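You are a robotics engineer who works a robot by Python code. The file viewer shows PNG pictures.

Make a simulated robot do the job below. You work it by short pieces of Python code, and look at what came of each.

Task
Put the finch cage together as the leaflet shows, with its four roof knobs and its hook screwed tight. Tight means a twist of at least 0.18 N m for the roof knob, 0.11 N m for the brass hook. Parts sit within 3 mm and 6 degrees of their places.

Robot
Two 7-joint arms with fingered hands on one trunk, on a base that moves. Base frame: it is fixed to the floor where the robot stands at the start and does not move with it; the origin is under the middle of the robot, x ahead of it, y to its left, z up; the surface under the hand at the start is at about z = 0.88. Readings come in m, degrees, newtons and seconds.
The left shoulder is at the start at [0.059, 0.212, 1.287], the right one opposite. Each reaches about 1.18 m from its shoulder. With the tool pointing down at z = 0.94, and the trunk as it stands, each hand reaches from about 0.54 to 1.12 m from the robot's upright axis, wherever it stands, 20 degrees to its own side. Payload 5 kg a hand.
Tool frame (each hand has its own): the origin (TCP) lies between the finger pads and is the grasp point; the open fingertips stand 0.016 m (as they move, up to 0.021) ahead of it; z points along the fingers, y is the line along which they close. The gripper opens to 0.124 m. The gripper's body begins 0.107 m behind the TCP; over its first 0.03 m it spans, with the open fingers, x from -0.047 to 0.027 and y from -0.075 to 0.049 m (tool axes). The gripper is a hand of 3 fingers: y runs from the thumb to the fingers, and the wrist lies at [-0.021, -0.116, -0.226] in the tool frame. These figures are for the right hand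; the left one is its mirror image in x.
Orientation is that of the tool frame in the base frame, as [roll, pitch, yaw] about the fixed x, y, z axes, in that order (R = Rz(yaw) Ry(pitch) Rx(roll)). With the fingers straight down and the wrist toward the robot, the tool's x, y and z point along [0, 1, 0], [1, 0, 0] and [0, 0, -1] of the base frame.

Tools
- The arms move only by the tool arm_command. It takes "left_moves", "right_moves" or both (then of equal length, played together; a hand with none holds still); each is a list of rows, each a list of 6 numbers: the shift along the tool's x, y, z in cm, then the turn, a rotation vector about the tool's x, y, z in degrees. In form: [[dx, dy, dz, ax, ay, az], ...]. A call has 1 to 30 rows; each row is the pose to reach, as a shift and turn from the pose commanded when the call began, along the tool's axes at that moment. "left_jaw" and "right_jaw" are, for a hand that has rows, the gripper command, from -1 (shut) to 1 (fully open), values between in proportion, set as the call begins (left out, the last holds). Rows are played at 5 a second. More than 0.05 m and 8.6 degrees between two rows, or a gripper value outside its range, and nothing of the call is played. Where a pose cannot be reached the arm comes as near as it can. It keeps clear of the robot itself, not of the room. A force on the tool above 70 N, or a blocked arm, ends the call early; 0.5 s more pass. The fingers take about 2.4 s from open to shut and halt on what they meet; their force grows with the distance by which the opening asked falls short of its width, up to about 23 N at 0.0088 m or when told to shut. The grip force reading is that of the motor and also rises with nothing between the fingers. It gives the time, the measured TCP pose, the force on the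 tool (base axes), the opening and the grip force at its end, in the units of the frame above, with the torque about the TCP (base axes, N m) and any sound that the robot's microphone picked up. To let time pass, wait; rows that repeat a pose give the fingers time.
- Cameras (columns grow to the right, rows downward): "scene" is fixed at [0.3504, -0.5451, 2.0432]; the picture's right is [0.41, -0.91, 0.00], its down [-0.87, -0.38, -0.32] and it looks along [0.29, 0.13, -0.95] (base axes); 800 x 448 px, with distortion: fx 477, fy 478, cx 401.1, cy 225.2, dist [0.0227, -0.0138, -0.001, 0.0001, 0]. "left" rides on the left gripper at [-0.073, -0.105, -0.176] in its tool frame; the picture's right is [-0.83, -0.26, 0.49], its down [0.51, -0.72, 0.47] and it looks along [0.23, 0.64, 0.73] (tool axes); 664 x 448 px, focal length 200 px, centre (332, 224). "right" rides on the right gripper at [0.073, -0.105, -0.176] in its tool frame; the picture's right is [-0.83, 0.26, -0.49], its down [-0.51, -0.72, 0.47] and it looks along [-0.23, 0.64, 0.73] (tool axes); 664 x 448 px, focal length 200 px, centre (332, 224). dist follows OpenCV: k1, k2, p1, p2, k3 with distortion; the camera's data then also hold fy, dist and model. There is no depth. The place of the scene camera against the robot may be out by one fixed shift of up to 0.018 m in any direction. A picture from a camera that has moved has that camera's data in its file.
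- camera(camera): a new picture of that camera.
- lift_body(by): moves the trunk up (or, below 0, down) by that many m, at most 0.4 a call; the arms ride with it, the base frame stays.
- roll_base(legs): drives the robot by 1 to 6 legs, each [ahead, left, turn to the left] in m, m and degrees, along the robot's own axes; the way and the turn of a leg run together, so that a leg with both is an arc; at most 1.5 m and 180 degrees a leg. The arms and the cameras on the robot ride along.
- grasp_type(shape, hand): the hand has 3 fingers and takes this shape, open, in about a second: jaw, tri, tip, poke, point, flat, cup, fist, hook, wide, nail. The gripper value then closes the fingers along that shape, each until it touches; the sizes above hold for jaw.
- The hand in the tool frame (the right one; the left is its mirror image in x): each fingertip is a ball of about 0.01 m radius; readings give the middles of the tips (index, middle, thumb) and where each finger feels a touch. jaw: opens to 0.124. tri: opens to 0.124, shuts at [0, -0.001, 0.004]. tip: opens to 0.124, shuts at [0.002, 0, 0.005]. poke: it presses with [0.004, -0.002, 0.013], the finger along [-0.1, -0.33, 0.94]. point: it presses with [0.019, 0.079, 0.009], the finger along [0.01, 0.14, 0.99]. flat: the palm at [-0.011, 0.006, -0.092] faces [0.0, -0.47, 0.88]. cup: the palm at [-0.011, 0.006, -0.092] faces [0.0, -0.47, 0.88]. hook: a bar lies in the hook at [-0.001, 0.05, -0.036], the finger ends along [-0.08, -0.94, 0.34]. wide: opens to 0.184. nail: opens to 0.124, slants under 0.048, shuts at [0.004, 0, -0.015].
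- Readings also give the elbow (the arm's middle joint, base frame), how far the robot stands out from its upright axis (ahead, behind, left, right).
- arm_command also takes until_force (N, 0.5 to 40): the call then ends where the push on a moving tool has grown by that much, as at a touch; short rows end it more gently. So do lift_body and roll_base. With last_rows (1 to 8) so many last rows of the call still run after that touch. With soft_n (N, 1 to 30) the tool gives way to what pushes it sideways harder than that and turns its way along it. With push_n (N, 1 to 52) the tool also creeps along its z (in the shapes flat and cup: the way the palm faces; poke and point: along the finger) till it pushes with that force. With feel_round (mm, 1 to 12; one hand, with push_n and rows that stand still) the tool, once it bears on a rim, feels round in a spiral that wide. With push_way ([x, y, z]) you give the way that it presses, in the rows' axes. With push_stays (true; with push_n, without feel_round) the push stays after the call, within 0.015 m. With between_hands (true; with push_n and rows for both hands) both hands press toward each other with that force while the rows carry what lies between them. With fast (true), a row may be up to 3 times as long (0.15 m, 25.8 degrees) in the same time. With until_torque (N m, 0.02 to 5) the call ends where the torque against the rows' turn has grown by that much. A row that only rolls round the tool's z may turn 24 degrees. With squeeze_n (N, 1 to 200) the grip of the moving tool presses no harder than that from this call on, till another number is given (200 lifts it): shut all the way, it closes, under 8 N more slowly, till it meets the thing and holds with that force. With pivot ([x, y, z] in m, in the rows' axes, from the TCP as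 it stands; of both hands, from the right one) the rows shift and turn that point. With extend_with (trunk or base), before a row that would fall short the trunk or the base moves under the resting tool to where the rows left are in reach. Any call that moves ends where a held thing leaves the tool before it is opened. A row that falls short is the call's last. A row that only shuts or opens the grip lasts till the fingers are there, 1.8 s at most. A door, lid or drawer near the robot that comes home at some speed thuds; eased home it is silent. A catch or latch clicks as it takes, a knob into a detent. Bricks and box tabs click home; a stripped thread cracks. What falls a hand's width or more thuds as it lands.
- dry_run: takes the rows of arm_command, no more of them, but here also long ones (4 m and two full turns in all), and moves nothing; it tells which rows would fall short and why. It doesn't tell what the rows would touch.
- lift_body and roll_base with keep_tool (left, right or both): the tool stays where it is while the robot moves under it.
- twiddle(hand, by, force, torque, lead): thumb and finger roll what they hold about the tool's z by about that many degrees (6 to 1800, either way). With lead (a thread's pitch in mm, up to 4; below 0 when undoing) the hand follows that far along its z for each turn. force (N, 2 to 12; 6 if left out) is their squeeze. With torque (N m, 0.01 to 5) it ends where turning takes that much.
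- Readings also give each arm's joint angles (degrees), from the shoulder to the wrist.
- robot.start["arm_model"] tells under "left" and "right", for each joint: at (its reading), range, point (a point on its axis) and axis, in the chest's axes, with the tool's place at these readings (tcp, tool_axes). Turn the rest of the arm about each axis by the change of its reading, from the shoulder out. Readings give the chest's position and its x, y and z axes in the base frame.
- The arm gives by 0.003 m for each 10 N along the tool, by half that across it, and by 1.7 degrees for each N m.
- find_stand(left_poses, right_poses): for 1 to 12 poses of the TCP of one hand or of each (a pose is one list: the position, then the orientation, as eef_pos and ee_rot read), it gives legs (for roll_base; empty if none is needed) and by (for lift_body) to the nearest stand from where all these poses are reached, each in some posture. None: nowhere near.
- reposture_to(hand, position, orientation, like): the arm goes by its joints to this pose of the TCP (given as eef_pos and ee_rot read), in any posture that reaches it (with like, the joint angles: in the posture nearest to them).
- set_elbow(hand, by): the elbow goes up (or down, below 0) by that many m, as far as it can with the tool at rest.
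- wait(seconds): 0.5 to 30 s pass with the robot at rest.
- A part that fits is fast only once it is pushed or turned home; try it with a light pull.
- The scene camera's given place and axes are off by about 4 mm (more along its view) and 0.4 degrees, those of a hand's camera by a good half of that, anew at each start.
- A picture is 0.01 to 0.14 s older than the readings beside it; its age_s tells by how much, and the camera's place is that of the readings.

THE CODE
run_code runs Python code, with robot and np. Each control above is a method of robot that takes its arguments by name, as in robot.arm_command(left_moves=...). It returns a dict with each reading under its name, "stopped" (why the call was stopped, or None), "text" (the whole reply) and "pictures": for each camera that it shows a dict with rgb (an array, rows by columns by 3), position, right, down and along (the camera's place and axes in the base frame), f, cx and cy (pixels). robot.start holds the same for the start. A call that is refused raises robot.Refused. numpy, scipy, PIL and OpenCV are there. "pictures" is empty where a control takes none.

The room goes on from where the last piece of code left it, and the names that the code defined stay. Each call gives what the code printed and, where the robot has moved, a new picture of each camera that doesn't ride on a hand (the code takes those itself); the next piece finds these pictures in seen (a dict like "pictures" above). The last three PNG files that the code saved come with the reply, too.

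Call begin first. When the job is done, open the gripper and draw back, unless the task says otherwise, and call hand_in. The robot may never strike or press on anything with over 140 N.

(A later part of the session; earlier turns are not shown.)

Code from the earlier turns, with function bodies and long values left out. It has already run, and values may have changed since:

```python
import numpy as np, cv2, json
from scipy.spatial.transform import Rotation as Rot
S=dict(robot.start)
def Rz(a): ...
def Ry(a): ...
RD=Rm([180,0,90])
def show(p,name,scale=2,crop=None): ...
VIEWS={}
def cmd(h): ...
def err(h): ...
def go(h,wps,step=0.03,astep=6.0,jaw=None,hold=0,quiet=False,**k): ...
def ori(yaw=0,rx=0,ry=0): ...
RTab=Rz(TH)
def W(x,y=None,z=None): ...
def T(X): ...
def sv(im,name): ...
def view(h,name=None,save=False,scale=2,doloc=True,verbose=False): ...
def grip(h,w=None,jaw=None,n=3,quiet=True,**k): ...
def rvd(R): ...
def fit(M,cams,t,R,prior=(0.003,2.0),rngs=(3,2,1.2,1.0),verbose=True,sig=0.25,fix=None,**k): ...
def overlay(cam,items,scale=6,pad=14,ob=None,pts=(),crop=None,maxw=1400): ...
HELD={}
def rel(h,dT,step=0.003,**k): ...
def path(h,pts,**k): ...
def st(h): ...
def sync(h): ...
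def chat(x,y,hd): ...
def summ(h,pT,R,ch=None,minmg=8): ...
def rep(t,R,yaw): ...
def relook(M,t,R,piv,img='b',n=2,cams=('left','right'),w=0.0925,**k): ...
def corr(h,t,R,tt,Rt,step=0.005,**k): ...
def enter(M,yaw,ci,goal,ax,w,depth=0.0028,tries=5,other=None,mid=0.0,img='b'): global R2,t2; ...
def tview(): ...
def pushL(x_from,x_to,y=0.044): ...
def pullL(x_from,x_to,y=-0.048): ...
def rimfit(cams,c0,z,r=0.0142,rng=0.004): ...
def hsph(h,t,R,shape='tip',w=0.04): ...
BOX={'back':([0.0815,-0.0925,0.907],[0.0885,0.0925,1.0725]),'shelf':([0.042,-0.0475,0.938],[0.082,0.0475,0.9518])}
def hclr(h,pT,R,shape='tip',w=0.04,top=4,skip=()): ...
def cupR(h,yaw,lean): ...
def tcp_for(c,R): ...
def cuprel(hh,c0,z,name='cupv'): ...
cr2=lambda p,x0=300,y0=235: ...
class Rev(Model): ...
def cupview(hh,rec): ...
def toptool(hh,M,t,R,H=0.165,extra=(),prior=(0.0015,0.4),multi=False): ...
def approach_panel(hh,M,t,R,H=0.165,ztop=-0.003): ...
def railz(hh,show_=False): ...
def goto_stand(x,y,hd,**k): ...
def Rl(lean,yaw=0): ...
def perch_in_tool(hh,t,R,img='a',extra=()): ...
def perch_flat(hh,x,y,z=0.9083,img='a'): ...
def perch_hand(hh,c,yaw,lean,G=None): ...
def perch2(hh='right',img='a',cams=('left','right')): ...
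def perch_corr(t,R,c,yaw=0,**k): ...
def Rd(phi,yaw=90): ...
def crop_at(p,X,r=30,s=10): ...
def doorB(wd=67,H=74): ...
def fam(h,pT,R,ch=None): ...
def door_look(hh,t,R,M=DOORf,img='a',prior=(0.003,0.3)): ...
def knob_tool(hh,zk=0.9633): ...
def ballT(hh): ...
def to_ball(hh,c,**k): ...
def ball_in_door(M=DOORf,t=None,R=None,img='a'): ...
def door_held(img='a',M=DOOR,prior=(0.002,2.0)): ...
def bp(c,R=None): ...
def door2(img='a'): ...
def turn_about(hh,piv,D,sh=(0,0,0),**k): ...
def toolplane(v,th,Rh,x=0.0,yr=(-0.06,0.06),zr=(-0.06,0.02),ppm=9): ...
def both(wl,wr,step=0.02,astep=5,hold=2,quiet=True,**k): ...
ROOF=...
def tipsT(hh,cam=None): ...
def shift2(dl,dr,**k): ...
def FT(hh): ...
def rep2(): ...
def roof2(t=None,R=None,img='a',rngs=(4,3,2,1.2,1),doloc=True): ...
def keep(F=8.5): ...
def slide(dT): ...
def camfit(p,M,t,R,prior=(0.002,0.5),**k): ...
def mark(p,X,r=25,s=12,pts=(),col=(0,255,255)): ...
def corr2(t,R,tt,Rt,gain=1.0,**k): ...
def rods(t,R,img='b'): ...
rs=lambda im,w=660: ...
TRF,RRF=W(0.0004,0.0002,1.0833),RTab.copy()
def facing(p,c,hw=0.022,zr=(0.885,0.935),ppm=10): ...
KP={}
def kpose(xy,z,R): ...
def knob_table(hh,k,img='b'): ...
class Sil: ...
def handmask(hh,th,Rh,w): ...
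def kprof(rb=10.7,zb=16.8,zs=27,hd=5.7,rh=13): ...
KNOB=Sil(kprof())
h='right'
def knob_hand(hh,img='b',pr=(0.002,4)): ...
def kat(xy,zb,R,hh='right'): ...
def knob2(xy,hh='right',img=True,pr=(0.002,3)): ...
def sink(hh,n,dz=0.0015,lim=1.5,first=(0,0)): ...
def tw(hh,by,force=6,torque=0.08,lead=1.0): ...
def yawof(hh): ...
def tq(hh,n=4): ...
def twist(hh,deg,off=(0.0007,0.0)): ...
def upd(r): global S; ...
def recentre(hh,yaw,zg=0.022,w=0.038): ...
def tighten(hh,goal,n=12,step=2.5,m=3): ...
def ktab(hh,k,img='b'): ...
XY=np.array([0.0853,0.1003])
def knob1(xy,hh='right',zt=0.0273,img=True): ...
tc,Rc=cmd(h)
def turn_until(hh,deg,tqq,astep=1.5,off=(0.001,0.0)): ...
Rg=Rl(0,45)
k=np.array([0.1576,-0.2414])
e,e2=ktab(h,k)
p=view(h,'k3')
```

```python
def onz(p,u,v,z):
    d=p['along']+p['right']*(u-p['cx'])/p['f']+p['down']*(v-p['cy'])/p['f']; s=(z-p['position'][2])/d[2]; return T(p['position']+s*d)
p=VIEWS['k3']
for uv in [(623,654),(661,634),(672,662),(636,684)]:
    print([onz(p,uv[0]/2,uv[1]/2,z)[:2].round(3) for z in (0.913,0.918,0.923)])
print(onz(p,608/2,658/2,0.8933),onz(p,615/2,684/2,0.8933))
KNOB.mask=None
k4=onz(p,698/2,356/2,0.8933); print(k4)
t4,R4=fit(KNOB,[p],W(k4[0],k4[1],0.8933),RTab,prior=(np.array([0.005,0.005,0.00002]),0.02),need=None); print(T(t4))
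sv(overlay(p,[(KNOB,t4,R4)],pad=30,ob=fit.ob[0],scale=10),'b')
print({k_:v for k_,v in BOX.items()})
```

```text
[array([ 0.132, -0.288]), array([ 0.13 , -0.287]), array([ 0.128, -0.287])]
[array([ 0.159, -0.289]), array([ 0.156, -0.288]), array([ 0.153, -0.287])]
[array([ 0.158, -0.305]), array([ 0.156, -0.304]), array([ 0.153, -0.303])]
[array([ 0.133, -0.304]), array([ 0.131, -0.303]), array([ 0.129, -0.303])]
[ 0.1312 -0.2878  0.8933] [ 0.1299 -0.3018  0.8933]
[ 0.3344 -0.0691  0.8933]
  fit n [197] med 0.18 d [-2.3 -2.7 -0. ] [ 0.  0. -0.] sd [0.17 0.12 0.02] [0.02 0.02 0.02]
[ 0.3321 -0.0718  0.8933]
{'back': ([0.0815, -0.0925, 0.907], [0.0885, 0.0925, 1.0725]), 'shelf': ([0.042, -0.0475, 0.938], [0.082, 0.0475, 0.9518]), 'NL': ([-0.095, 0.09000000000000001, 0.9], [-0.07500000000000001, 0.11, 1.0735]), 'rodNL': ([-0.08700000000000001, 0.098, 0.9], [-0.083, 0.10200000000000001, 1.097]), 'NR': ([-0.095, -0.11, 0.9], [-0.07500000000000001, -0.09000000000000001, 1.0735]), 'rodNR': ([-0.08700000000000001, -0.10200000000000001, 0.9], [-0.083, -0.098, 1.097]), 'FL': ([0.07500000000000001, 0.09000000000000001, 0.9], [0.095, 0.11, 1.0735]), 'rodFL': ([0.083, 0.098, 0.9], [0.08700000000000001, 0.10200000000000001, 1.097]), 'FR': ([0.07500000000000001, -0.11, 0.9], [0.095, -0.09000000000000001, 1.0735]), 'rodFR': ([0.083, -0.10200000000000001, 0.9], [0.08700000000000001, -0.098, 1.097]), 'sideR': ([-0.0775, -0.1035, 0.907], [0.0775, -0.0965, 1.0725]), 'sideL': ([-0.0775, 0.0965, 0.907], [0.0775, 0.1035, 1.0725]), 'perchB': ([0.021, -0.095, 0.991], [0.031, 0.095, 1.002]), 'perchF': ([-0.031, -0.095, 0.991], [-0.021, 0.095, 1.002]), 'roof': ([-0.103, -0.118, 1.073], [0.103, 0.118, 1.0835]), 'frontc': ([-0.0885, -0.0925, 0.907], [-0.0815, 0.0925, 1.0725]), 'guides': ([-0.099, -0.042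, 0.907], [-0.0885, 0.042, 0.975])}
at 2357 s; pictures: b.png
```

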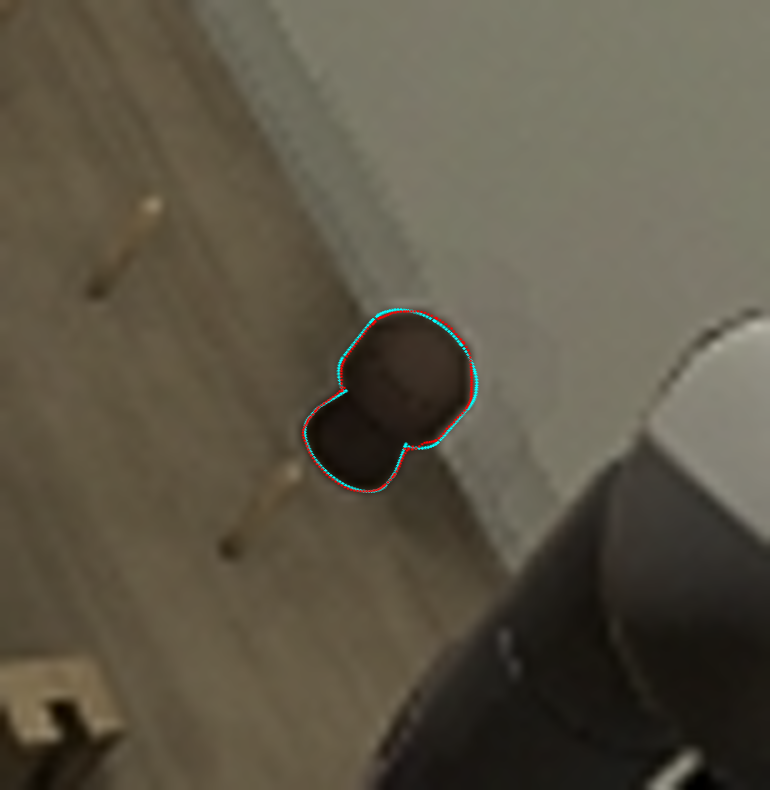

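```python
KP['K4']=T(t4)
rel(h,(e[0],e[1],e[2]+0.022+0.018),step=0.005,quiet=True,hold=3,until_force=4); e,e2=ktab(h,k,None)
rel(h,(e[0],e[1],e[2]+0.022),step=0.004,quiet=True,hold=3,until_force=3); print(FT(h)); e,e2=ktab(h,k)
```

```text
knob [ 0.157  -0.2416  0.8933] cam err [  1.1  -1.7 -41.9] read err [  0.5  -2.3 -40.6] 2 93
[-0.03 -0.05 -0.23]
  knob [ 0.1576 -0.2411  0.8933] cam err [ -0.5  -0.2 -21.3] read err [  0.4   0.6 -21.2] 3 109
at 2361 s; pictures: scene, b.png
```

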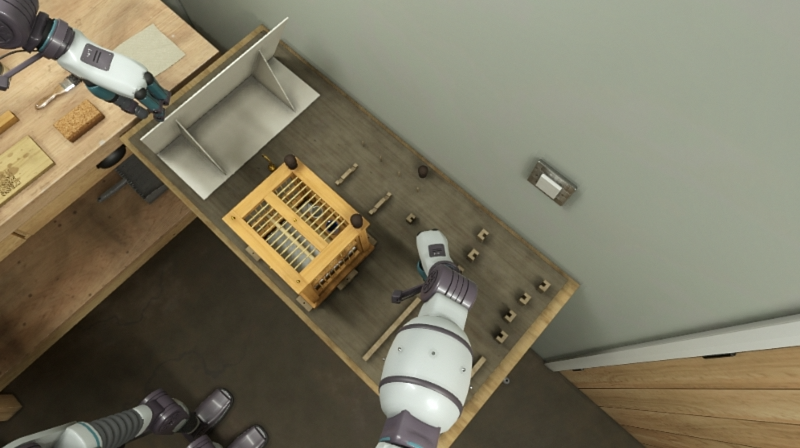

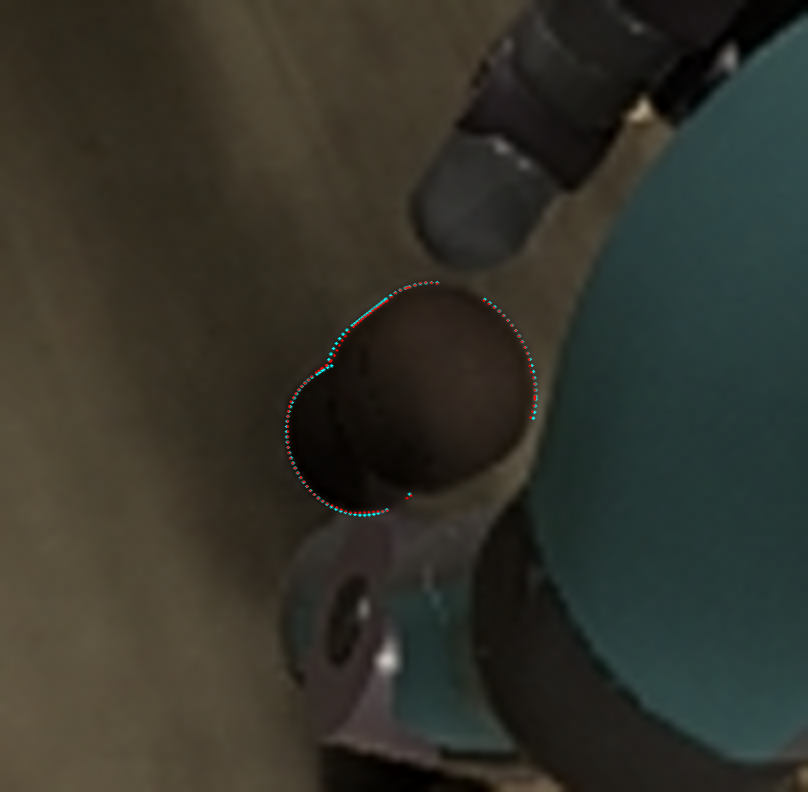

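```python
r=grip(h,jaw=-1,n=8,squeeze_n=7); print(S['right_touch'],S['right_gripper_width'],S['right_grip_force'])
HELD[h]=(np.array([0.0008,0.0,0.0265]),np.diag([1.,-1,-1]))
r=rel(h,(0,0,0.012),step=0.003,quiet=True,hold=2); print(S['right_touch'],FT(h),S['right_gripper_width'])
G1,p=knob_hand(h,None); HELD[h]=(G1[0],HELD[h][1])
assert S['right_gripper_width']>0.019
p0=T(cmd(h)[0]); Rp=Rl(0,50); XY=np.array([-0.0849,-0.1001])
r=path(h,[(np.r_[p0[:2],1.165],Rg)],step=0.015)
r=path(h,[(kat((0.0,-0.18),1.138,Rp),Rp),(kat(XY,1.138,Rp),Rp)],step=0.015,astep=3)
r=path(h,[(kat(XY,1.117,Rp),Rp)],step=0.008,astep=3,hold=3)
print(S['right_touch'],S['right_gripper_width']); st(h); print(err(h))
r=path('left',[((0.0,0.19,1.23),ori(-60)),((0.02,0.13,1.17),ori(-70))],step=0.02,astep=4); st('left')
t,R,G=knob2(XY); show(VIEWS['kq'],'a',2)
```

```text
[[0.0021, 0.0124, 0.0051], None, [0.0002, -0.0134, 0.0039]] 0.0204 6.8
[[0.0021, 0.0122, 0.0039], None, [0.0006, -0.0139, 0.0042]] [ 0.19  0.33 -0.28] 0.0204
  fit n [60] med 0.07 d [-0.5  0.5 -0.7] [ 1.14 -0.46 -0.08] sd [0.4  0.64 1.42] [1.42 0.69 3.98]
  base in tool [ 0.3 -0.5 27.2] axis in tool [-0.008  0.02  -1.   ] T [ 0.1576 -0.2412  0.9043]
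[[0.0022, 0.0109, 0.0053], None, [0.0007, -0.0139, 0.0034]] 0.0226
right [-0.0845 -0.0998  1.1448] elbow [-0.38 -0.56  1.47] [117.5, 53.0, -114.8, 117.6, 86.2, -40.8, 17.4] w 0.0226
(array([-0.1,  0.1,  0.6]), array([0.26, 0.16, 0.08]))
left [0.0189 0.1285 1.1704] elbow [-0.33  0.54  1.35] [93.0, 45.9, -81.1, 93.6, 102.1, -61.9, -26.1] w 0.0119
  fit n [60, 93] med 0.16 d [0.8 0.5 0.8] [-0.34 -1.97 -0.26] sd [0.09 0.13 0.13] [0.6  0.35 3.01]
  base in tool [ 1.  -1.1 26.4] axis in tool [-0.034 -0.006 -0.999] base T [-0.0861 -0.1018  1.1194] err mm [-1.2 -1.7] tilt deg [ 1.5 -1.8] tcp cam-read [ 0.4 -2.2  1.1]
at 2377 s; pictures: scene, b.png, a.png
```

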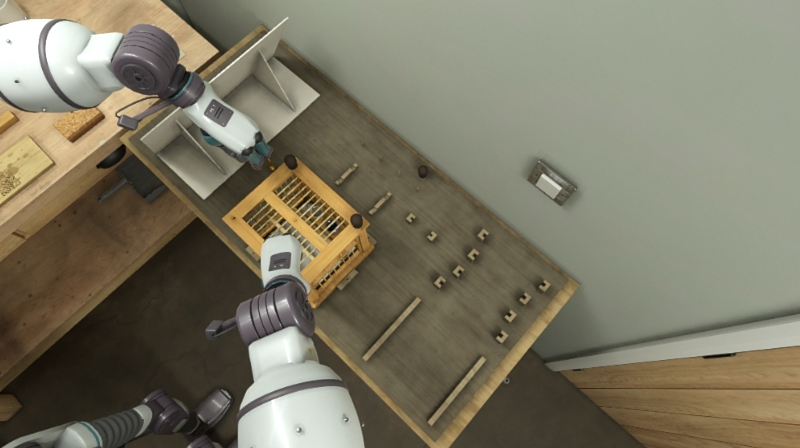

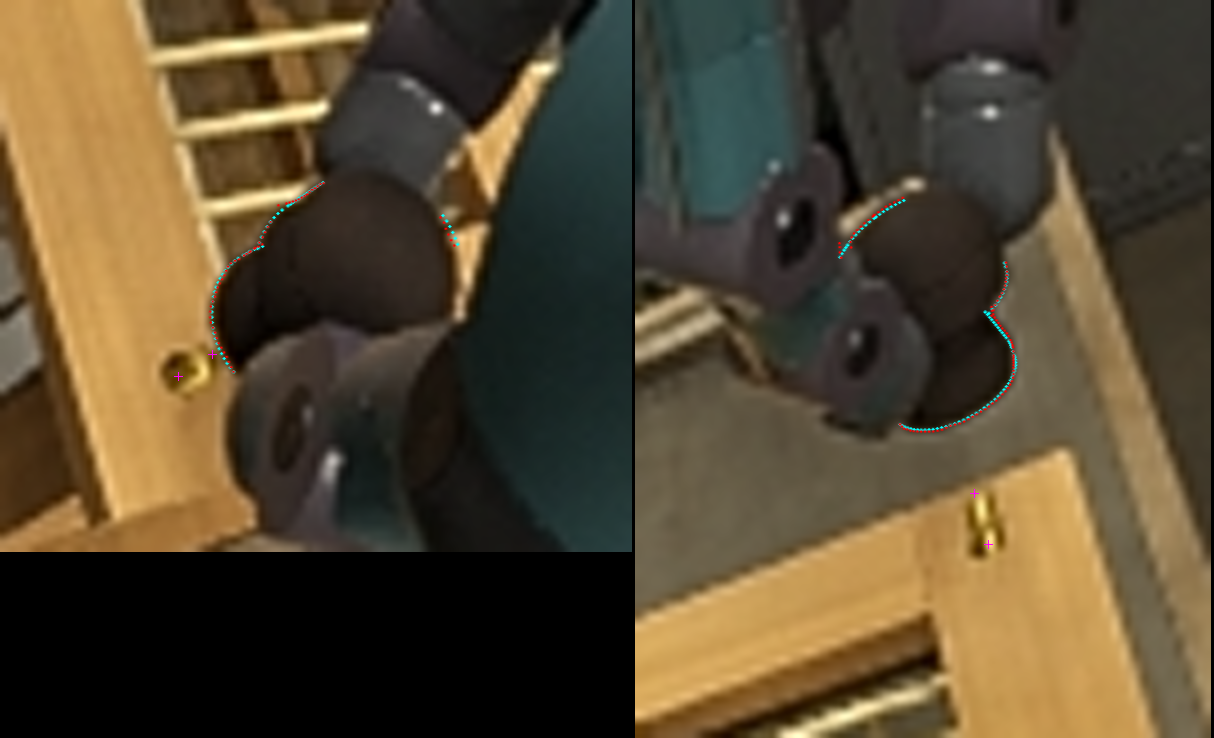

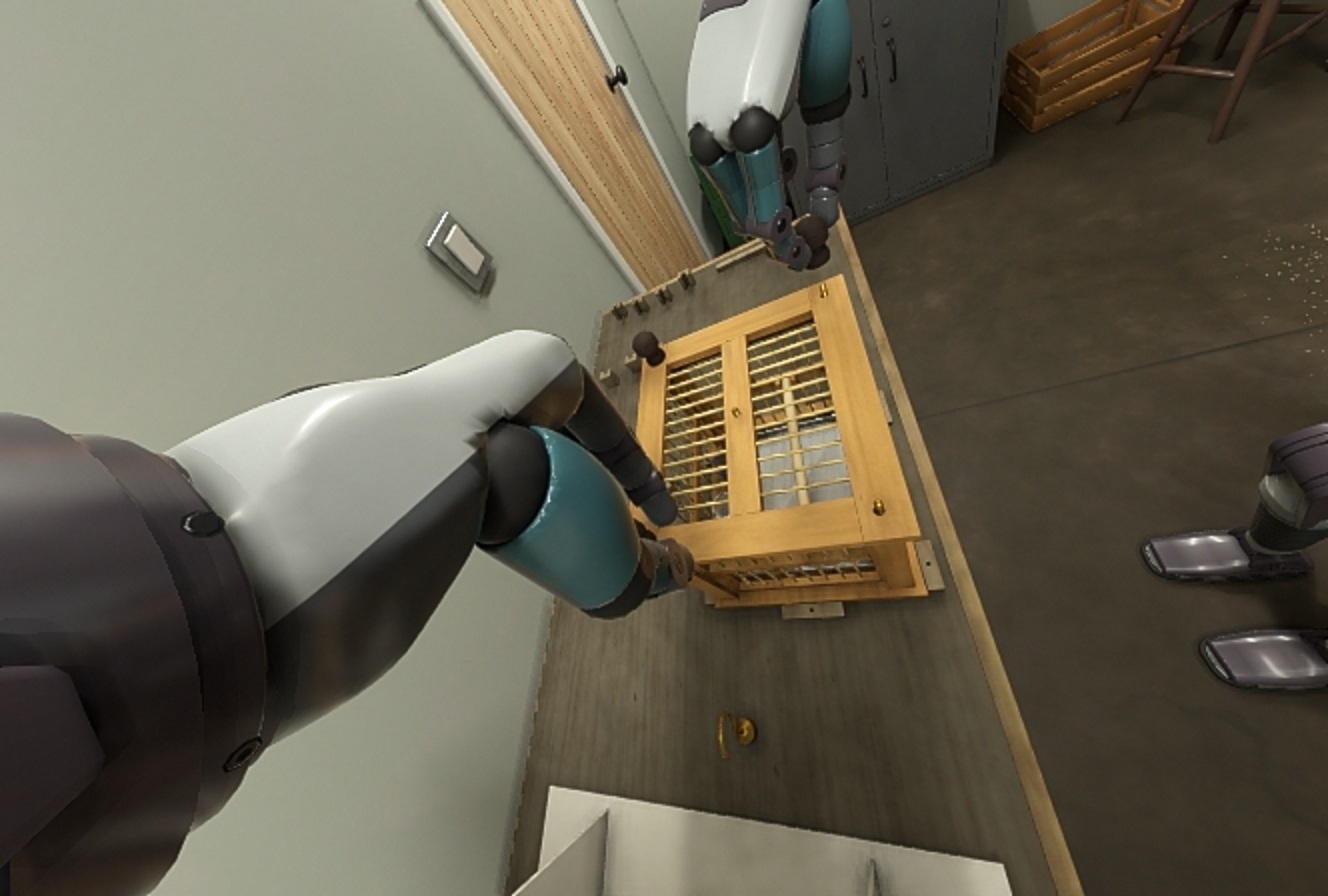

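```python
HELD[h]=(G[0],HELD[h][1])
rel(h,np.r_[XY,1.0995]-T(t),step=0.004,quiet=True,hold=3); print(FT(h))
t,R,G=knob2(XY); t1,R1,G1=knob1(XY,zt=0.0267,img=False)
```

```text
[ 0.06  0.16 -0.19]
  fit n [57, 86] med 0.13 d [-0.2  0.2 -0.5] [ 1.02 -1.81 -0.46] sd [0.09 0.13 0.14] [0.7  0.39 3.08]
  base in tool [ 0.9 -1.2 26.9] axis in tool [-0.032  0.018 -0.999] base T [-0.085  -0.1011  1.0992] err mm [-0.1 -1. ] tilt deg [ 2.3 -0.6] tcp cam-read [-0.4 -2.2  1.3]
  mono: base in tool [ 0.8 -1.1 26.7] base T [-0.0849 -0.1011  1.0994] err mm [ 0. -1.] tilt [ 0.2 -1.4] tcp cam-read [-0.4 -2.2  1.3]
at 2379 s; pictures: scene, b.png
```

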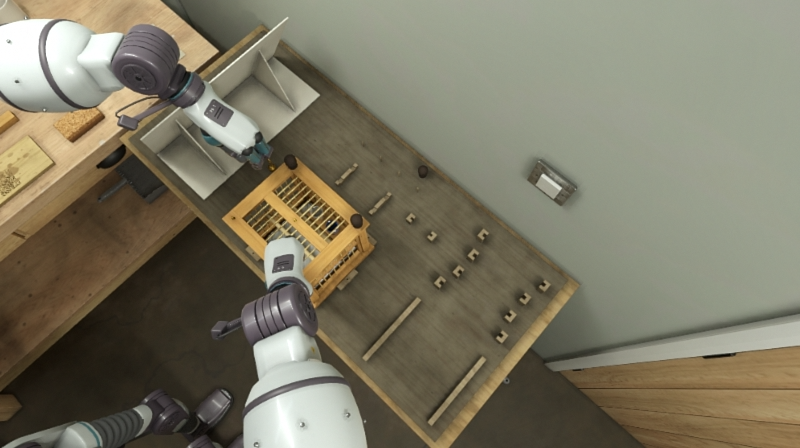

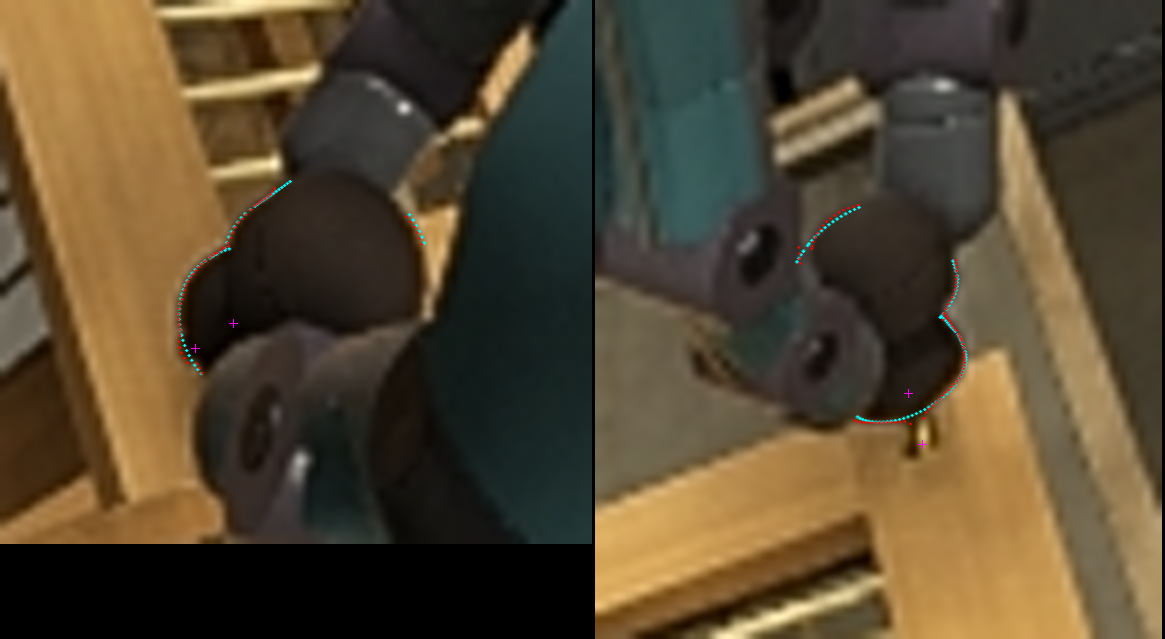

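```python
sink(h,8,first=(0.0001,0.0008))
t2,R2,G2=knob2(XY)
```

```text
0 [-0.0831 -0.0973  1.1227] [-0.0831 -0.0966  1.1232] [ 0.26 -0.08  0.03] 0.0227
1 [-0.0831 -0.0973  1.1212] [-0.0825 -0.0973  1.1218] [ 0.18  0.15 -0.06] 0.0227
2 [-0.0831 -0.0973  1.1197] [-0.0841 -0.0968  1.1196] [ 0.29  0.04 -0.42] 0.022
3 [-0.0831 -0.0973  1.1182] [-0.0838 -0.0984  1.119 ] [-0.07  0.05 -0.12] 0.0222
4 [-0.0831 -0.0973  1.1167] [-0.0835 -0.0988  1.1171] [-0.05 -0.04 -0.27] 0.02
5 [-0.0831 -0.0973  1.1152] [-0.0829 -0.0981  1.1144] [ 0.1   0.37 -0.34] 0.0196
6 [-0.0831 -0.0973  1.1137] [-0.084  -0.0987  1.1137] [ 0.03 -0.09 -0.31] 0.0196
7 [-0.0831 -0.0973  1.1122] [-0.0842 -0.0992  1.1125] [ 0.85 -1.91  0.91] 0.0179
  fit n [55, 78] med 0.11 d [-0.8 -0.1 -0.5] [ 1.24 -1.55  0.02] sd [0.09 0.13 0.14] [0.67 0.36 2.97]
  base in tool [ 0.2 -1.  26.9] axis in tool [-0.027  0.022 -1.   ] base T [-0.0855 -0.1008  1.0862] err mm [-0.6 -0.7] tilt deg [ 2.3 -0.3] tcp cam-read [-0.4 -1.2  0.6]
at 2386 s; pictures: scene, b.png
```

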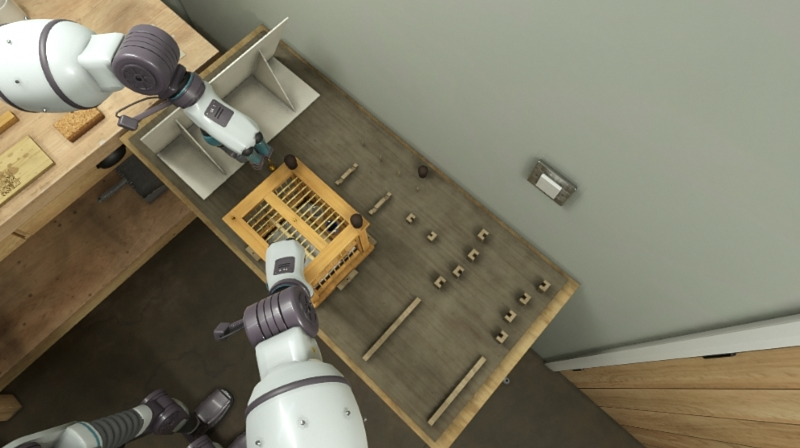

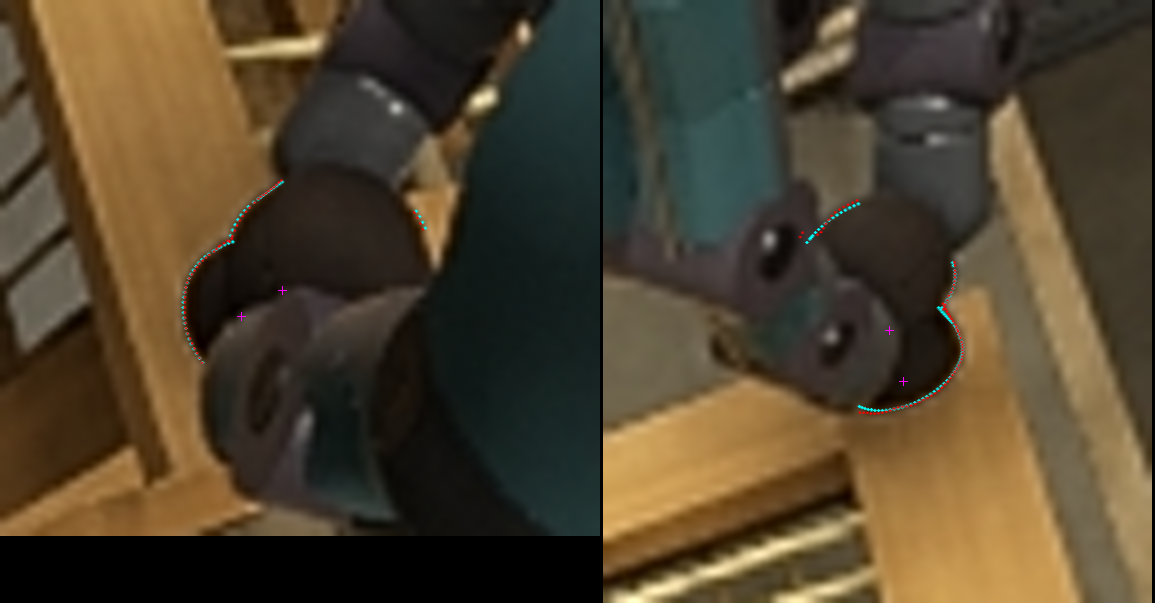

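```python
print(S['right_grip_force'],S['right_touch'])
rel(h,(0.0002,-0.0005,-0.0004),quiet=True,hold=3); print(FT(h))
r=tw(h,1200)
t2,R2,G2=knob2(XY); print(yawof(h))
```

```text
7.4 [[0.0033, 0.0121, 0.0048], None, [0.0005, -0.0138, 0.0036]]
[-0.49 -2.37  2.85]
['time: 2451.8', 'right_wrist_force: [-0.1, -0.6, -0.1]', 'right_ft_torque: [-0.05, 0.01, 0.02]', 'right_gripper_width: 0.0338', 'fingers rolled: 1102.0', 'strokes: 26', 'stopped: the twist at the wrist rose to the torque asked for'] [-0.0838 -0.0993  1.1085] the twist at the wrist rose to the torque asked for
  fit n [77, 183] med 0.12 d [-0.5 -0.2  0.7] [-0.   -0.78 -0.39] sd [0.11 0.09 0.11] [0.28 0.3  1.15]
  base in tool [ 0.5 -0.8 25.6] axis in tool [-0.014 -0.    -1.   ] base T [-0.0853 -0.1006  1.0834] err mm [-0.4 -0.5] tilt deg [ 0.4 -1.4] tcp cam-read [-0.4 -1.9  0.5]
13.5
at 2452 s; pictures: scene, b.png
```

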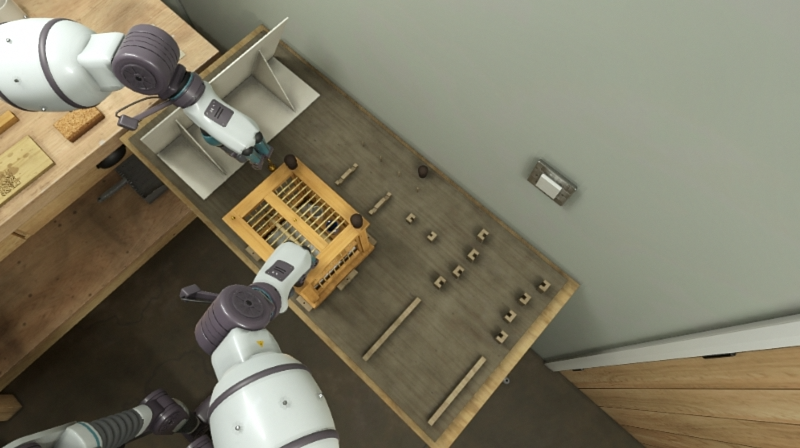

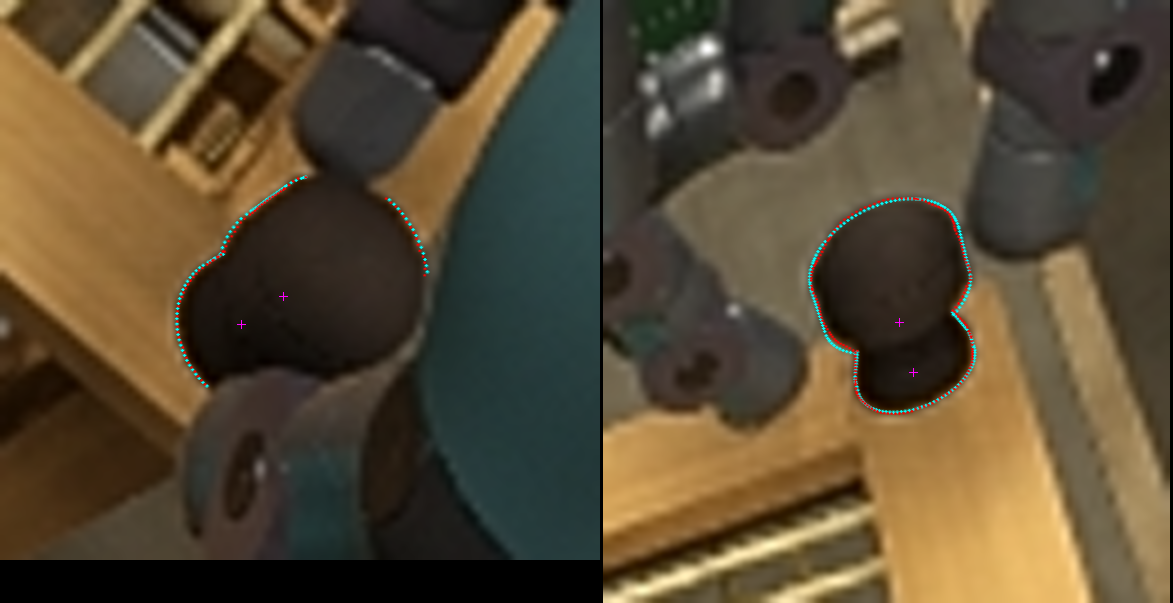

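```python
t,R,G=recentre(h,75)
r=grip(h,jaw=-1,n=6,squeeze_n=200); print(S['right_touch'],S['right_gripper_width'],S['right_grip_force'],tq(h))
r=turn_until(h,42,0.24)
```

```text
fit n [88, 182] med 0.12 d [-0.4 -0.1  1.2] [-0.09 -0.56 -0.  ] sd [0.11 0.09 0.1 ] [0.27 0.3  1.11]
  base in tool [ 0.6 -1.  25.2] axis in tool [-0.01  -0.002 -1.   ] base T [-0.0853 -0.1002  1.0836] err mm [-0.4 -0.1] tilt deg [ 0.2 -1.2] tcp cam-read [-0.3 -1.5  0.3]
  fit n [97, 65] med 0.1 d [ 0.2  0.7 -0.9] [ 0.44 -1.21  0.46] sd [0.11 0.14 0.15] [0.46 0.24 1.67]
  base in tool [ 1.2 -1.8 27.3] axis in tool [-0.021  0.008 -1.   ] base T [-0.0857 -0.101   1.0838] err mm [-0.8 -0.9] tilt deg [ 1.  -0.1] tcp cam-read [-0.8 -1.5  1. ]
[[0.002, 0.0119, 0.0053], None, [-0.0006, -0.0139, 0.0028]] 0.022 23.6 (array([ 0.024, -0.008, -0.03 ]), array([-0.4, -0.1, -0.1]))
turned 41.8 torque [0.05 0.01 0.06] [-2.28  3.03  2.  ] [[0.0023, 0.0107, 0.0052], None, [0.0029, -0.0132, 0.0024]] (array([ 0.032, -0.002, -0.025]), array([-1.6,  2.1,  1.9]))
at 2472 s; pictures: scene
```

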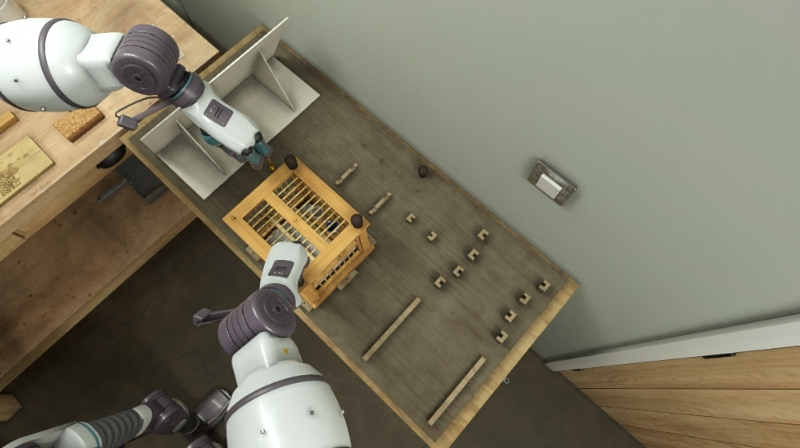

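```python
print(S['right_fingertips'],S['right_gripper_width'],S['right_grip_force'])
tighten(h,0.245,n=7,step=3,m=3)
```

```text
[[0.0043, 0.0173, 0.0055], [-0.0131, -0.0035, -0.0713], [0.0052, -0.02, 0.003]] 0.0204 23.4
0 30.4 [-0.09 -0.03 -0.05 -0.06] -0.057 [-1.6  5.8  0.1] 0.0206 23.4 touch x [0.0007, None, -0.001] tips x 0.0013 0.0018
1 27.1 [-0.05 -0.08 -0.12 -0.11] -0.09 [-1.8  6.5  0. ] 0.0207 22.9 touch x [0.0, None, -0.0016] tips x 0.0013 0.0001
2 24.1 [-0.08 -0.04 -0.03 -0.05] -0.05 [-4.   7.3 -0.4] 0.021 22.8 touch x [0.0004, None, -0.0024] tips x 0.002 0.0002
3 21.0 [-0.01 -0.06 -0.03 -0.01] -0.027 [-3.2  7.1  0.1] 0.021 23.1 touch x [-0.0006, None, -0.0028] tips x 0.002 -0.0013
4 18.4 [0.07 0.03 0.07 0.07] 0.06 [-1.7  6.8 -0.1] 0.021 22.9 touch x [-0.0005, None, -0.0033] tips x 0.0019 -0.001
5 15.7 [0.1  0.09 0.13 0.11] 0.108 [-1.8  6.5  0. ] 0.0208 22.9 touch x [0.0002, None, -0.002] tips x 0.0028 -0.0003
6 12.7 [0.14 0.12 0.13 0.16] 0.138 [-0.3  6.8 -0.1] 0.0213 23.2 touch x [-0.0012, None, -0.0021] tips x 0.0028 -0.0003
at 2489 s; pictures: scene
```

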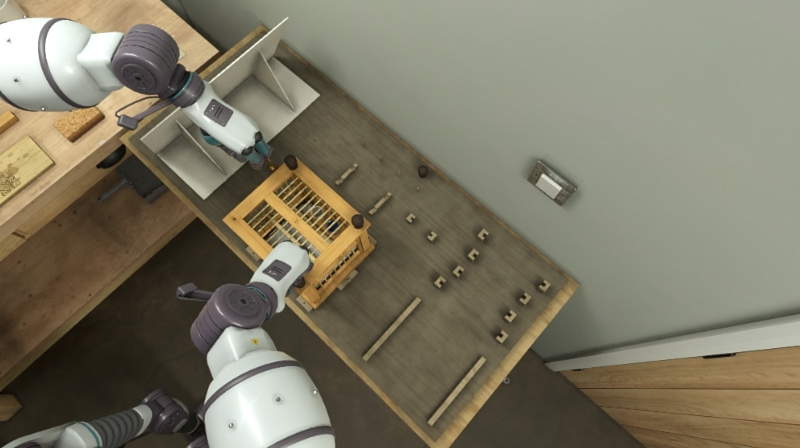

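```python
grip(h,0.04,n=5,squeeze_n=200); sync(h); print(tq(h,2))
p=view(h); q=view('left'); print(p.get('nloc'),q.get('nloc'))
for c in (p,q):
    t_,R_=fit(ROOF,[c],TRF,RRF,prior=(0.003,1.0)); print(T(t_),rvd(RTab.T@R_) if callable(rvd) else None)
show(q,'a',2); show(p,'b',2)
```

```text
(array([0.025, 0.003, 0.015]), array([-0. ,  0.2, -0. ]))
2 2
  fit n [462] med 0.1 d [ 1.2  1.  -1.6] [-0.12 -0.16  0.05] sd [0.1  0.11 0.12] [0.07 0.04 0.05]
[0.0016 0.0012 1.0817] [-0.1239 -0.1619  0.0511]
  fit n [403] med 0.14 d [ 0.6 -0.3 -1.1] [-0.1   0.05  0.17] sd [0.04 0.11 0.17] [0.07 0.09 0.03]
[ 0.001  -0.0001  1.0822] [-0.1031  0.0548  0.166 ]
at 2492 s; pictures: scene, a.png, b.png
```

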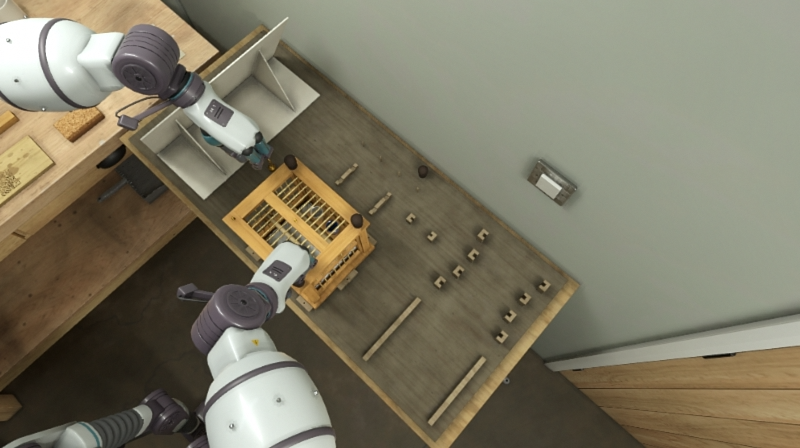

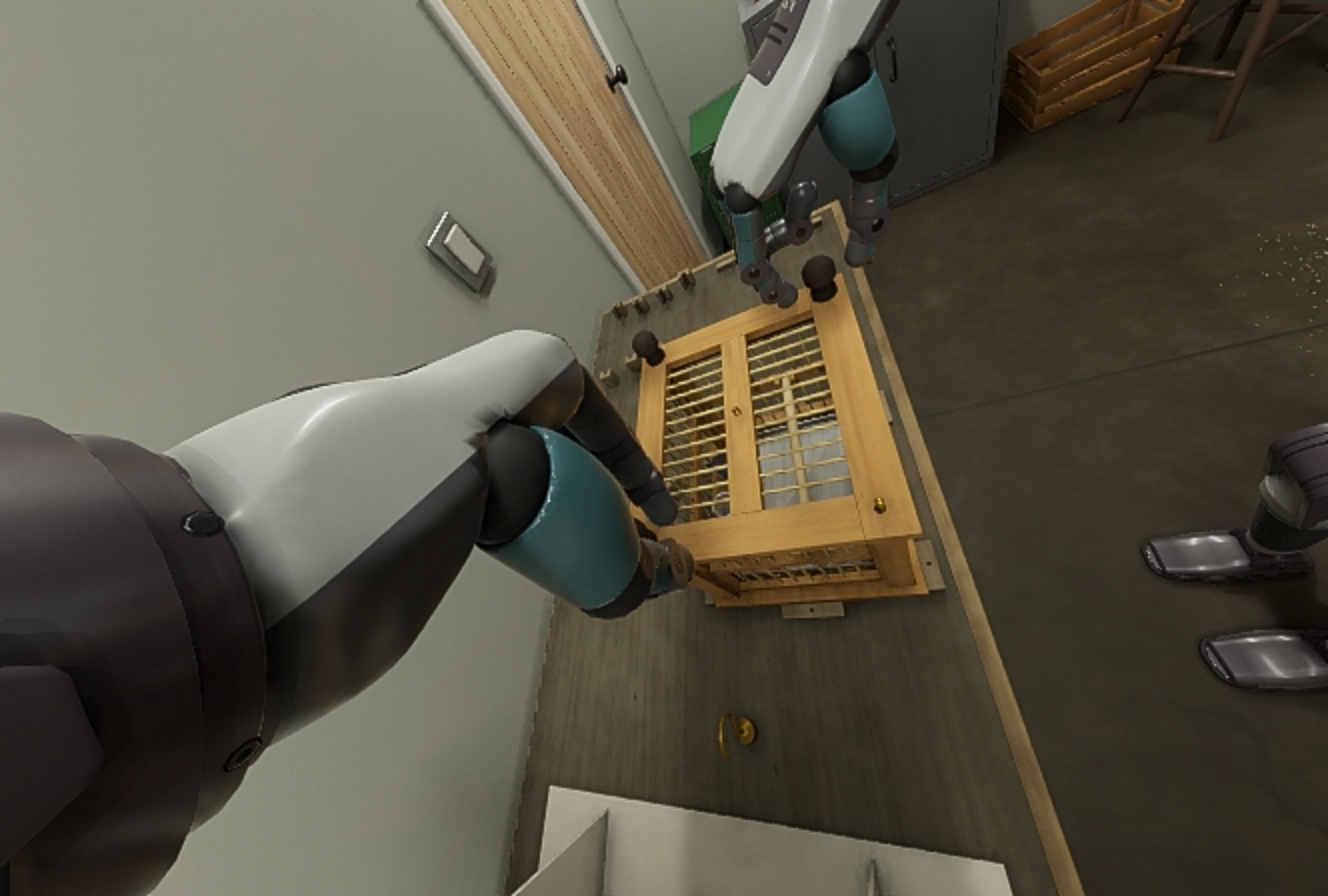

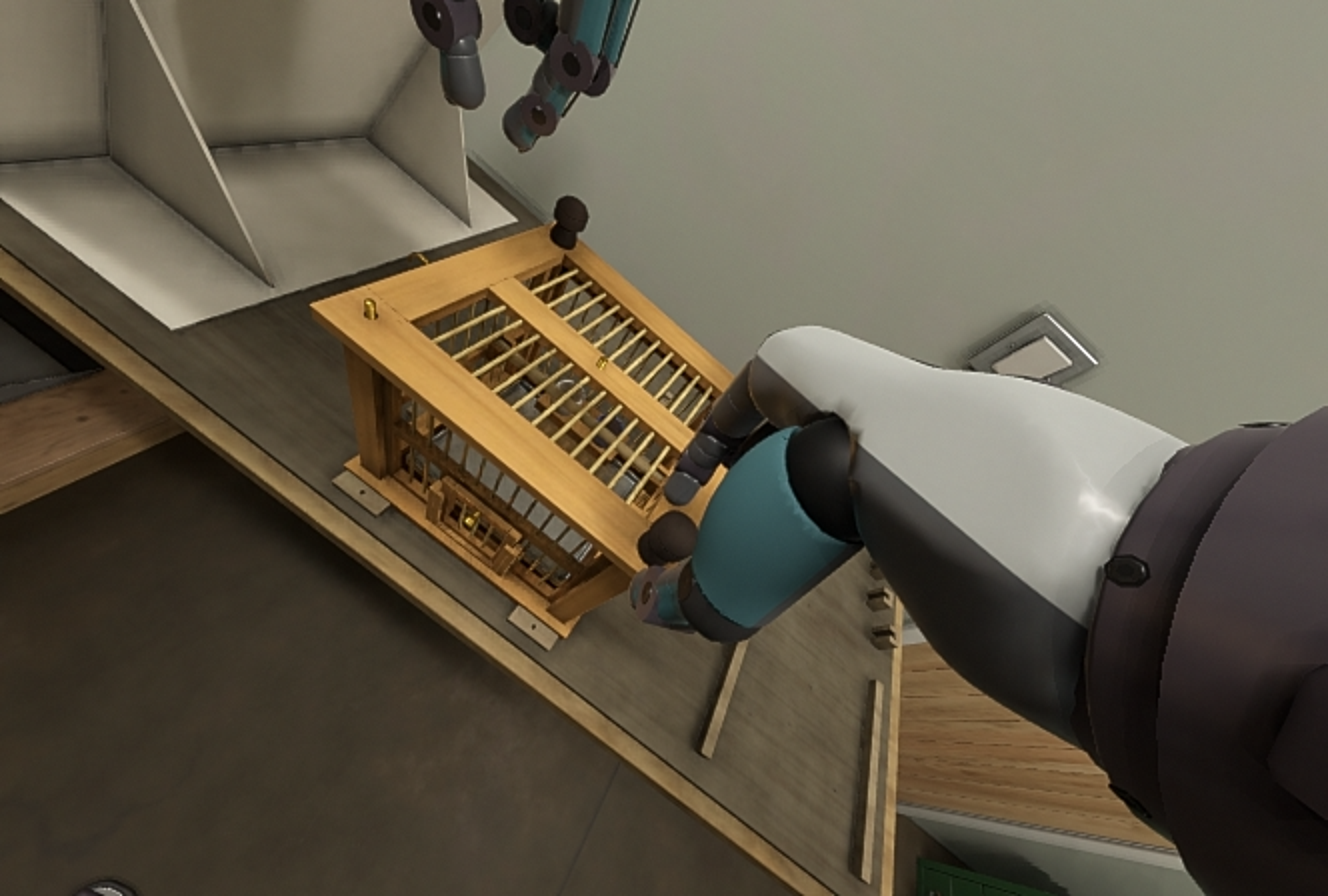

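```python
def tighten2(hh,goal,n=12,step=4,m=3,off=(0.0012,-0.001),k=0.0003):
    for i in range(n):
        f=FT(hh); tc,Rc=cmd(hh); piv=tc+Rc@np.array([off[0]*(1 if hh=='right' else -1),off[1],0]); D=Rot.from_rotvec(np.radians([0,0,-step])).as_matrix()
        sh=RTab@np.clip(np.array([f[0],f[1],f[2]*0.5])*k,-0.0012,0.0012)
        go(hh,[(piv+D@(tc-piv)+sh,D@Rc)],astep=1.5,hold=2,quiet=True)
        v=[(RTab.T@S[hh+'_ft_torque'])[2]]
        for j in range(m):
            upd(robot.wait(seconds=0.5)); v.append((RTab.T@S[hh+'_ft_torque'])[2])
        f=FT(hh); tc_=S.get(hh+'_touch') or [None]*3; ft=S[hh+'_fingertips']
        print(i,yawof(hh),np.round(v,2),round(np.mean(v),3),np.round(f,1),S[hh+'_gripper_width'],S[hh+'_grip_force'],'touch x',[None if c is None else c[0] for c in tc_],'tips x',ft[0][0],ft[2][0])
        if np.mean(v)>=goal or np.linalg.norm(f)>7: break
    return np.mean(v)
t,R,G=recentre(h,70)
r=grip(h,jaw=-1,n=6,squeeze_n=200); print(S['right_touch'],S['right_gripper_width'],S['right_grip_force'],tq(h))
tighten2(h,0.245,n=12)
```

```text
fit n [89, 181] med 0.16 d [-4.1 -2.1 -1.2] [-0.2  -0.18  2.48] sd [0.12 0.1  0.12] [0.29 0.31 1.55]
  base in tool [-3.   1.1 27.6] axis in tool [-0.003 -0.004 -1.   ] base T [-0.085  -0.1016  1.0832] err mm [-0.1 -1.5] tilt deg [-0.1 -0.7] tcp cam-read [-1.4 -1.4  1.8]
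  fit n [94, 71] med 0.09 d [ 1.7 -1.2  0.3] [ 0.06 -0.73  0.48] sd [0.08 0.11 0.11] [0.4  0.25 3.06]
  base in tool [ 2.7  0.2 26.1] axis in tool [-0.013  0.001 -1.   ] base T [-0.0853 -0.1008  1.0835] err mm [-0.4 -0.7] tilt deg [ 0.8 -0. ] tcp cam-read [ 0.5 -0.6  1.1]
[[0.0019, 0.0127, 0.0035], None, [-0.0003, -0.0118, 0.0025]] 0.0235 22.3 (array([-0.008, -0.   , -0.055]), array([-0.9, -1.9, -0.1]))
0 65.7 [0.01 0.01 0.03 0.05] 0.025 [-0.8  0.7 -0.2] 0.023 22.8 touch x [0.0021, None, -0.0014] tips x 0.0022 -0.0014
1 61.7 [0.14 0.1  0.13 0.1 ] 0.118 [-1.3  1.2 -0.1] 0.023 23.0 touch x [0.0024, None, -0.0006] tips x 0.0023 -0.0027
2 58.0 [0.17 0.18 0.21 0.17] 0.182 [ 1.  -1.   0.3] 0.0226 22.7 touch x [0.0031, None, 0.0006] tips x 0.0028 0.0
3 53.8 [0.23 0.2  0.2  0.18] 0.202 [-0.2 -0.8 -0.2] 0.0226 23.2 touch x [0.0029, None, 0.001] tips x 0.0028 0.0011
4 49.9 [0.2  0.19 0.23 0.24] 0.215 [ 0.1 -0.2  0.1] 0.0226 23.4 touch x [0.0028, None, 0.0016] tips x 0.0026 0.0011
5 46.1 [0.2  0.24 0.24 0.25] 0.232 [-0.2  0.  -0.6] 0.0229 23.0 touch x [0.0031, None, 0.002] tips x 0.0031 0.0011
6 42.0 [0.2  0.22 0.24 0.25] 0.228 [-0.2 -0.1  0.2] 0.0225 22.9 touch x [0.0027, None, 0.0028] tips x 0.003 0.0011
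7 38.1 [0.25 0.24 0.25 0.24] 0.245 [0.2 0.1 0.4] 0.0224 22.9 touch x [0.0033, None, 0.0015] tips x 0.003 0.0011
at 2523 s; pictures: scene
```

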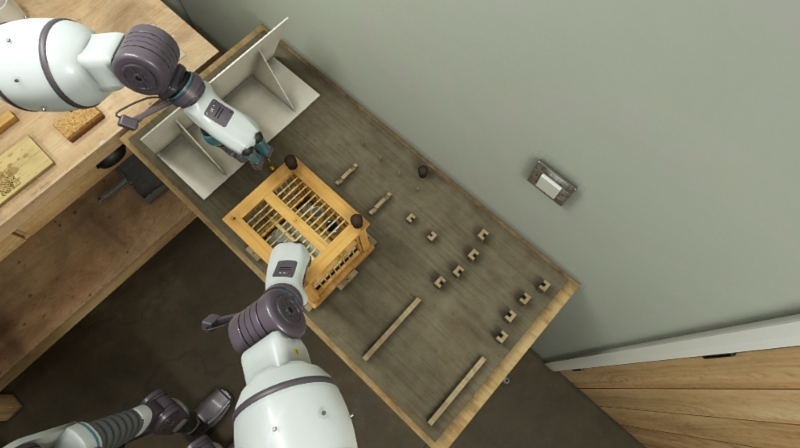

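```python
grip(h,0.04,n=5,squeeze_n=200); sync(h); print(tq(h,2))
rel(h,(0,0,0.07),step=0.01,quiet=True)
r=path('left',[((-0.03,0.17,1.25),ori(-55))],step=0.02,astep=4); st('left')
k=KP['K4'][:2]
for ph,yw in ((15,90),(20,90),(20,75),(25,60),(25,75)):
    R_=Rd(ph,yw); print(ph,yw,hclr(h,kpose(k,0.9153,R_),R_,'tip',0.04,top=4))
```

```text
(array([0.008, 0.008, 0.005]), array([-0. ,  0. , -0.2]))
left [-0.0309  0.1689  1.2487] elbow [-0.38  0.6   1.4 ] [100.6, 55.0, -81.5, 106.4, 95.9, -62.8, -3.5] w 0.0119
15 90 [(0.0245, 'wrist', 'wall'), (0.0271, 'middle', 'wall'), (0.0327, 'thumb', 'wall'), (0.0346, 'index', 'wall')]
20 90 [(0.0313, 'middle', 'wall'), (0.0328, 'thumb', 'wall'), (0.0346, 'index', 'wall'), (0.0442, 'wrist', 'wall')]
20 75 [(0.023, 'middle', 'wall'), (0.0272, 'index', 'wall'), (0.0384, 'palmB', 'wall'), (0.0403, 'thumb', 'wall')]
25 60 [(0.0208, 'index', 'wall'), (0.021, 'middle', 'wall'), (0.0291, 'cam', 'FR'), (0.0337, 'cam', 'roof')]
25 75 [(0.0274, 'middle', 'wall'), (0.0275, 'index', 'wall'), (0.0401, 'thumb', 'wall'), (0.048, 'palmB', 'wall')]
at 2531 s; pictures: scene
```

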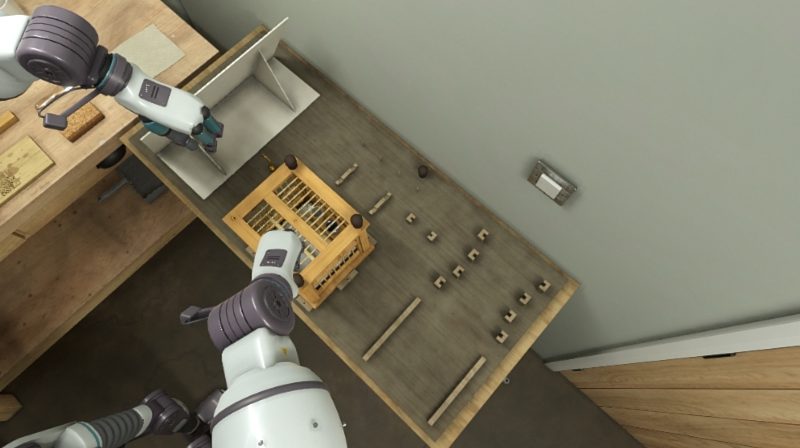

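```python
for nm_,xy_ in (('FR',(0.085,-0.1)),('FL',(0.085,0.1)),('NR',(-0.085,-0.1))):
    BOX['knob'+nm_]=([xy_[0]-0.013,xy_[1]-0.013,1.083],[xy_[0]+0.013,xy_[1]+0.013,1.118])
def Rk(ph,yw): return RTab@Rz(yw-90)@Ry(-ph)@Rz(90)@RD   # lean about the pinch axis
for bx in (-0.688,-0.62,-0.56):
  for by in (0.005,-0.08):
    for ph,yw in ((20,90),(22,80)):
        R_=Rk(ph,yw); print(bx,by,ph,yw,summ(h,kpose(k,0.9153,R_),R_,chat(bx,by,0)))
```

```text
-0.688 0.005 20 90 [(np.float64(-0.081),)]
-0.688 0.005 22 80 [(np.float64(-0.053),)]
-0.688 -0.08 20 90 [(np.float64(-0.085),)]
-0.688 -0.08 22 80 [(np.float64(-0.069),)]
-0.62 0.005 20 90 elbow z 1.21..1.27 best (1.21, 17, 4, (np.float64(0.032), 'wrist', 'wall'), 0.02)
-0.62 0.005 22 80 elbow z 1.14..1.3 best (1.19, 35, 4, (np.float64(0.04), 'palm', 'wall'), 0.033)
-0.62 -0.08 20 90 none; best (1.25, 6, 4, (np.float64(0.034), 'wrist', 'wall'), 0.035)
-0.62 -0.08 22 80 elbow z 1.15..1.3 best (1.22, 31, 2, (np.float64(0.04), 'palm', 'wall'), 0.046)
-0.56 0.005 20 90 elbow z 1.12..1.33 best (1.12, 34, 2, (np.float64(0.032), 'wrist', 'wall'), 0.001)
-0.56 0.005 22 80 elbow z 1.09..1.36 best (1.12, 41, 2, (np.float64(0.04), 'palm', 'wall'), 0.024)
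-0.56 -0.08 20 90 elbow z 1.12..1.33 best (1.14, 33, 2, (np.float64(0.032), 'wrist', 'wall'), 0.016)
-0.56 -0.08 22 80 elbow z 1.08..1.36 best (1.2, 41, 2, (np.float64(0.04), 'palm', 'wall'), 0.054)
at 2531 s; pictures: none, as the robot has not moved
```

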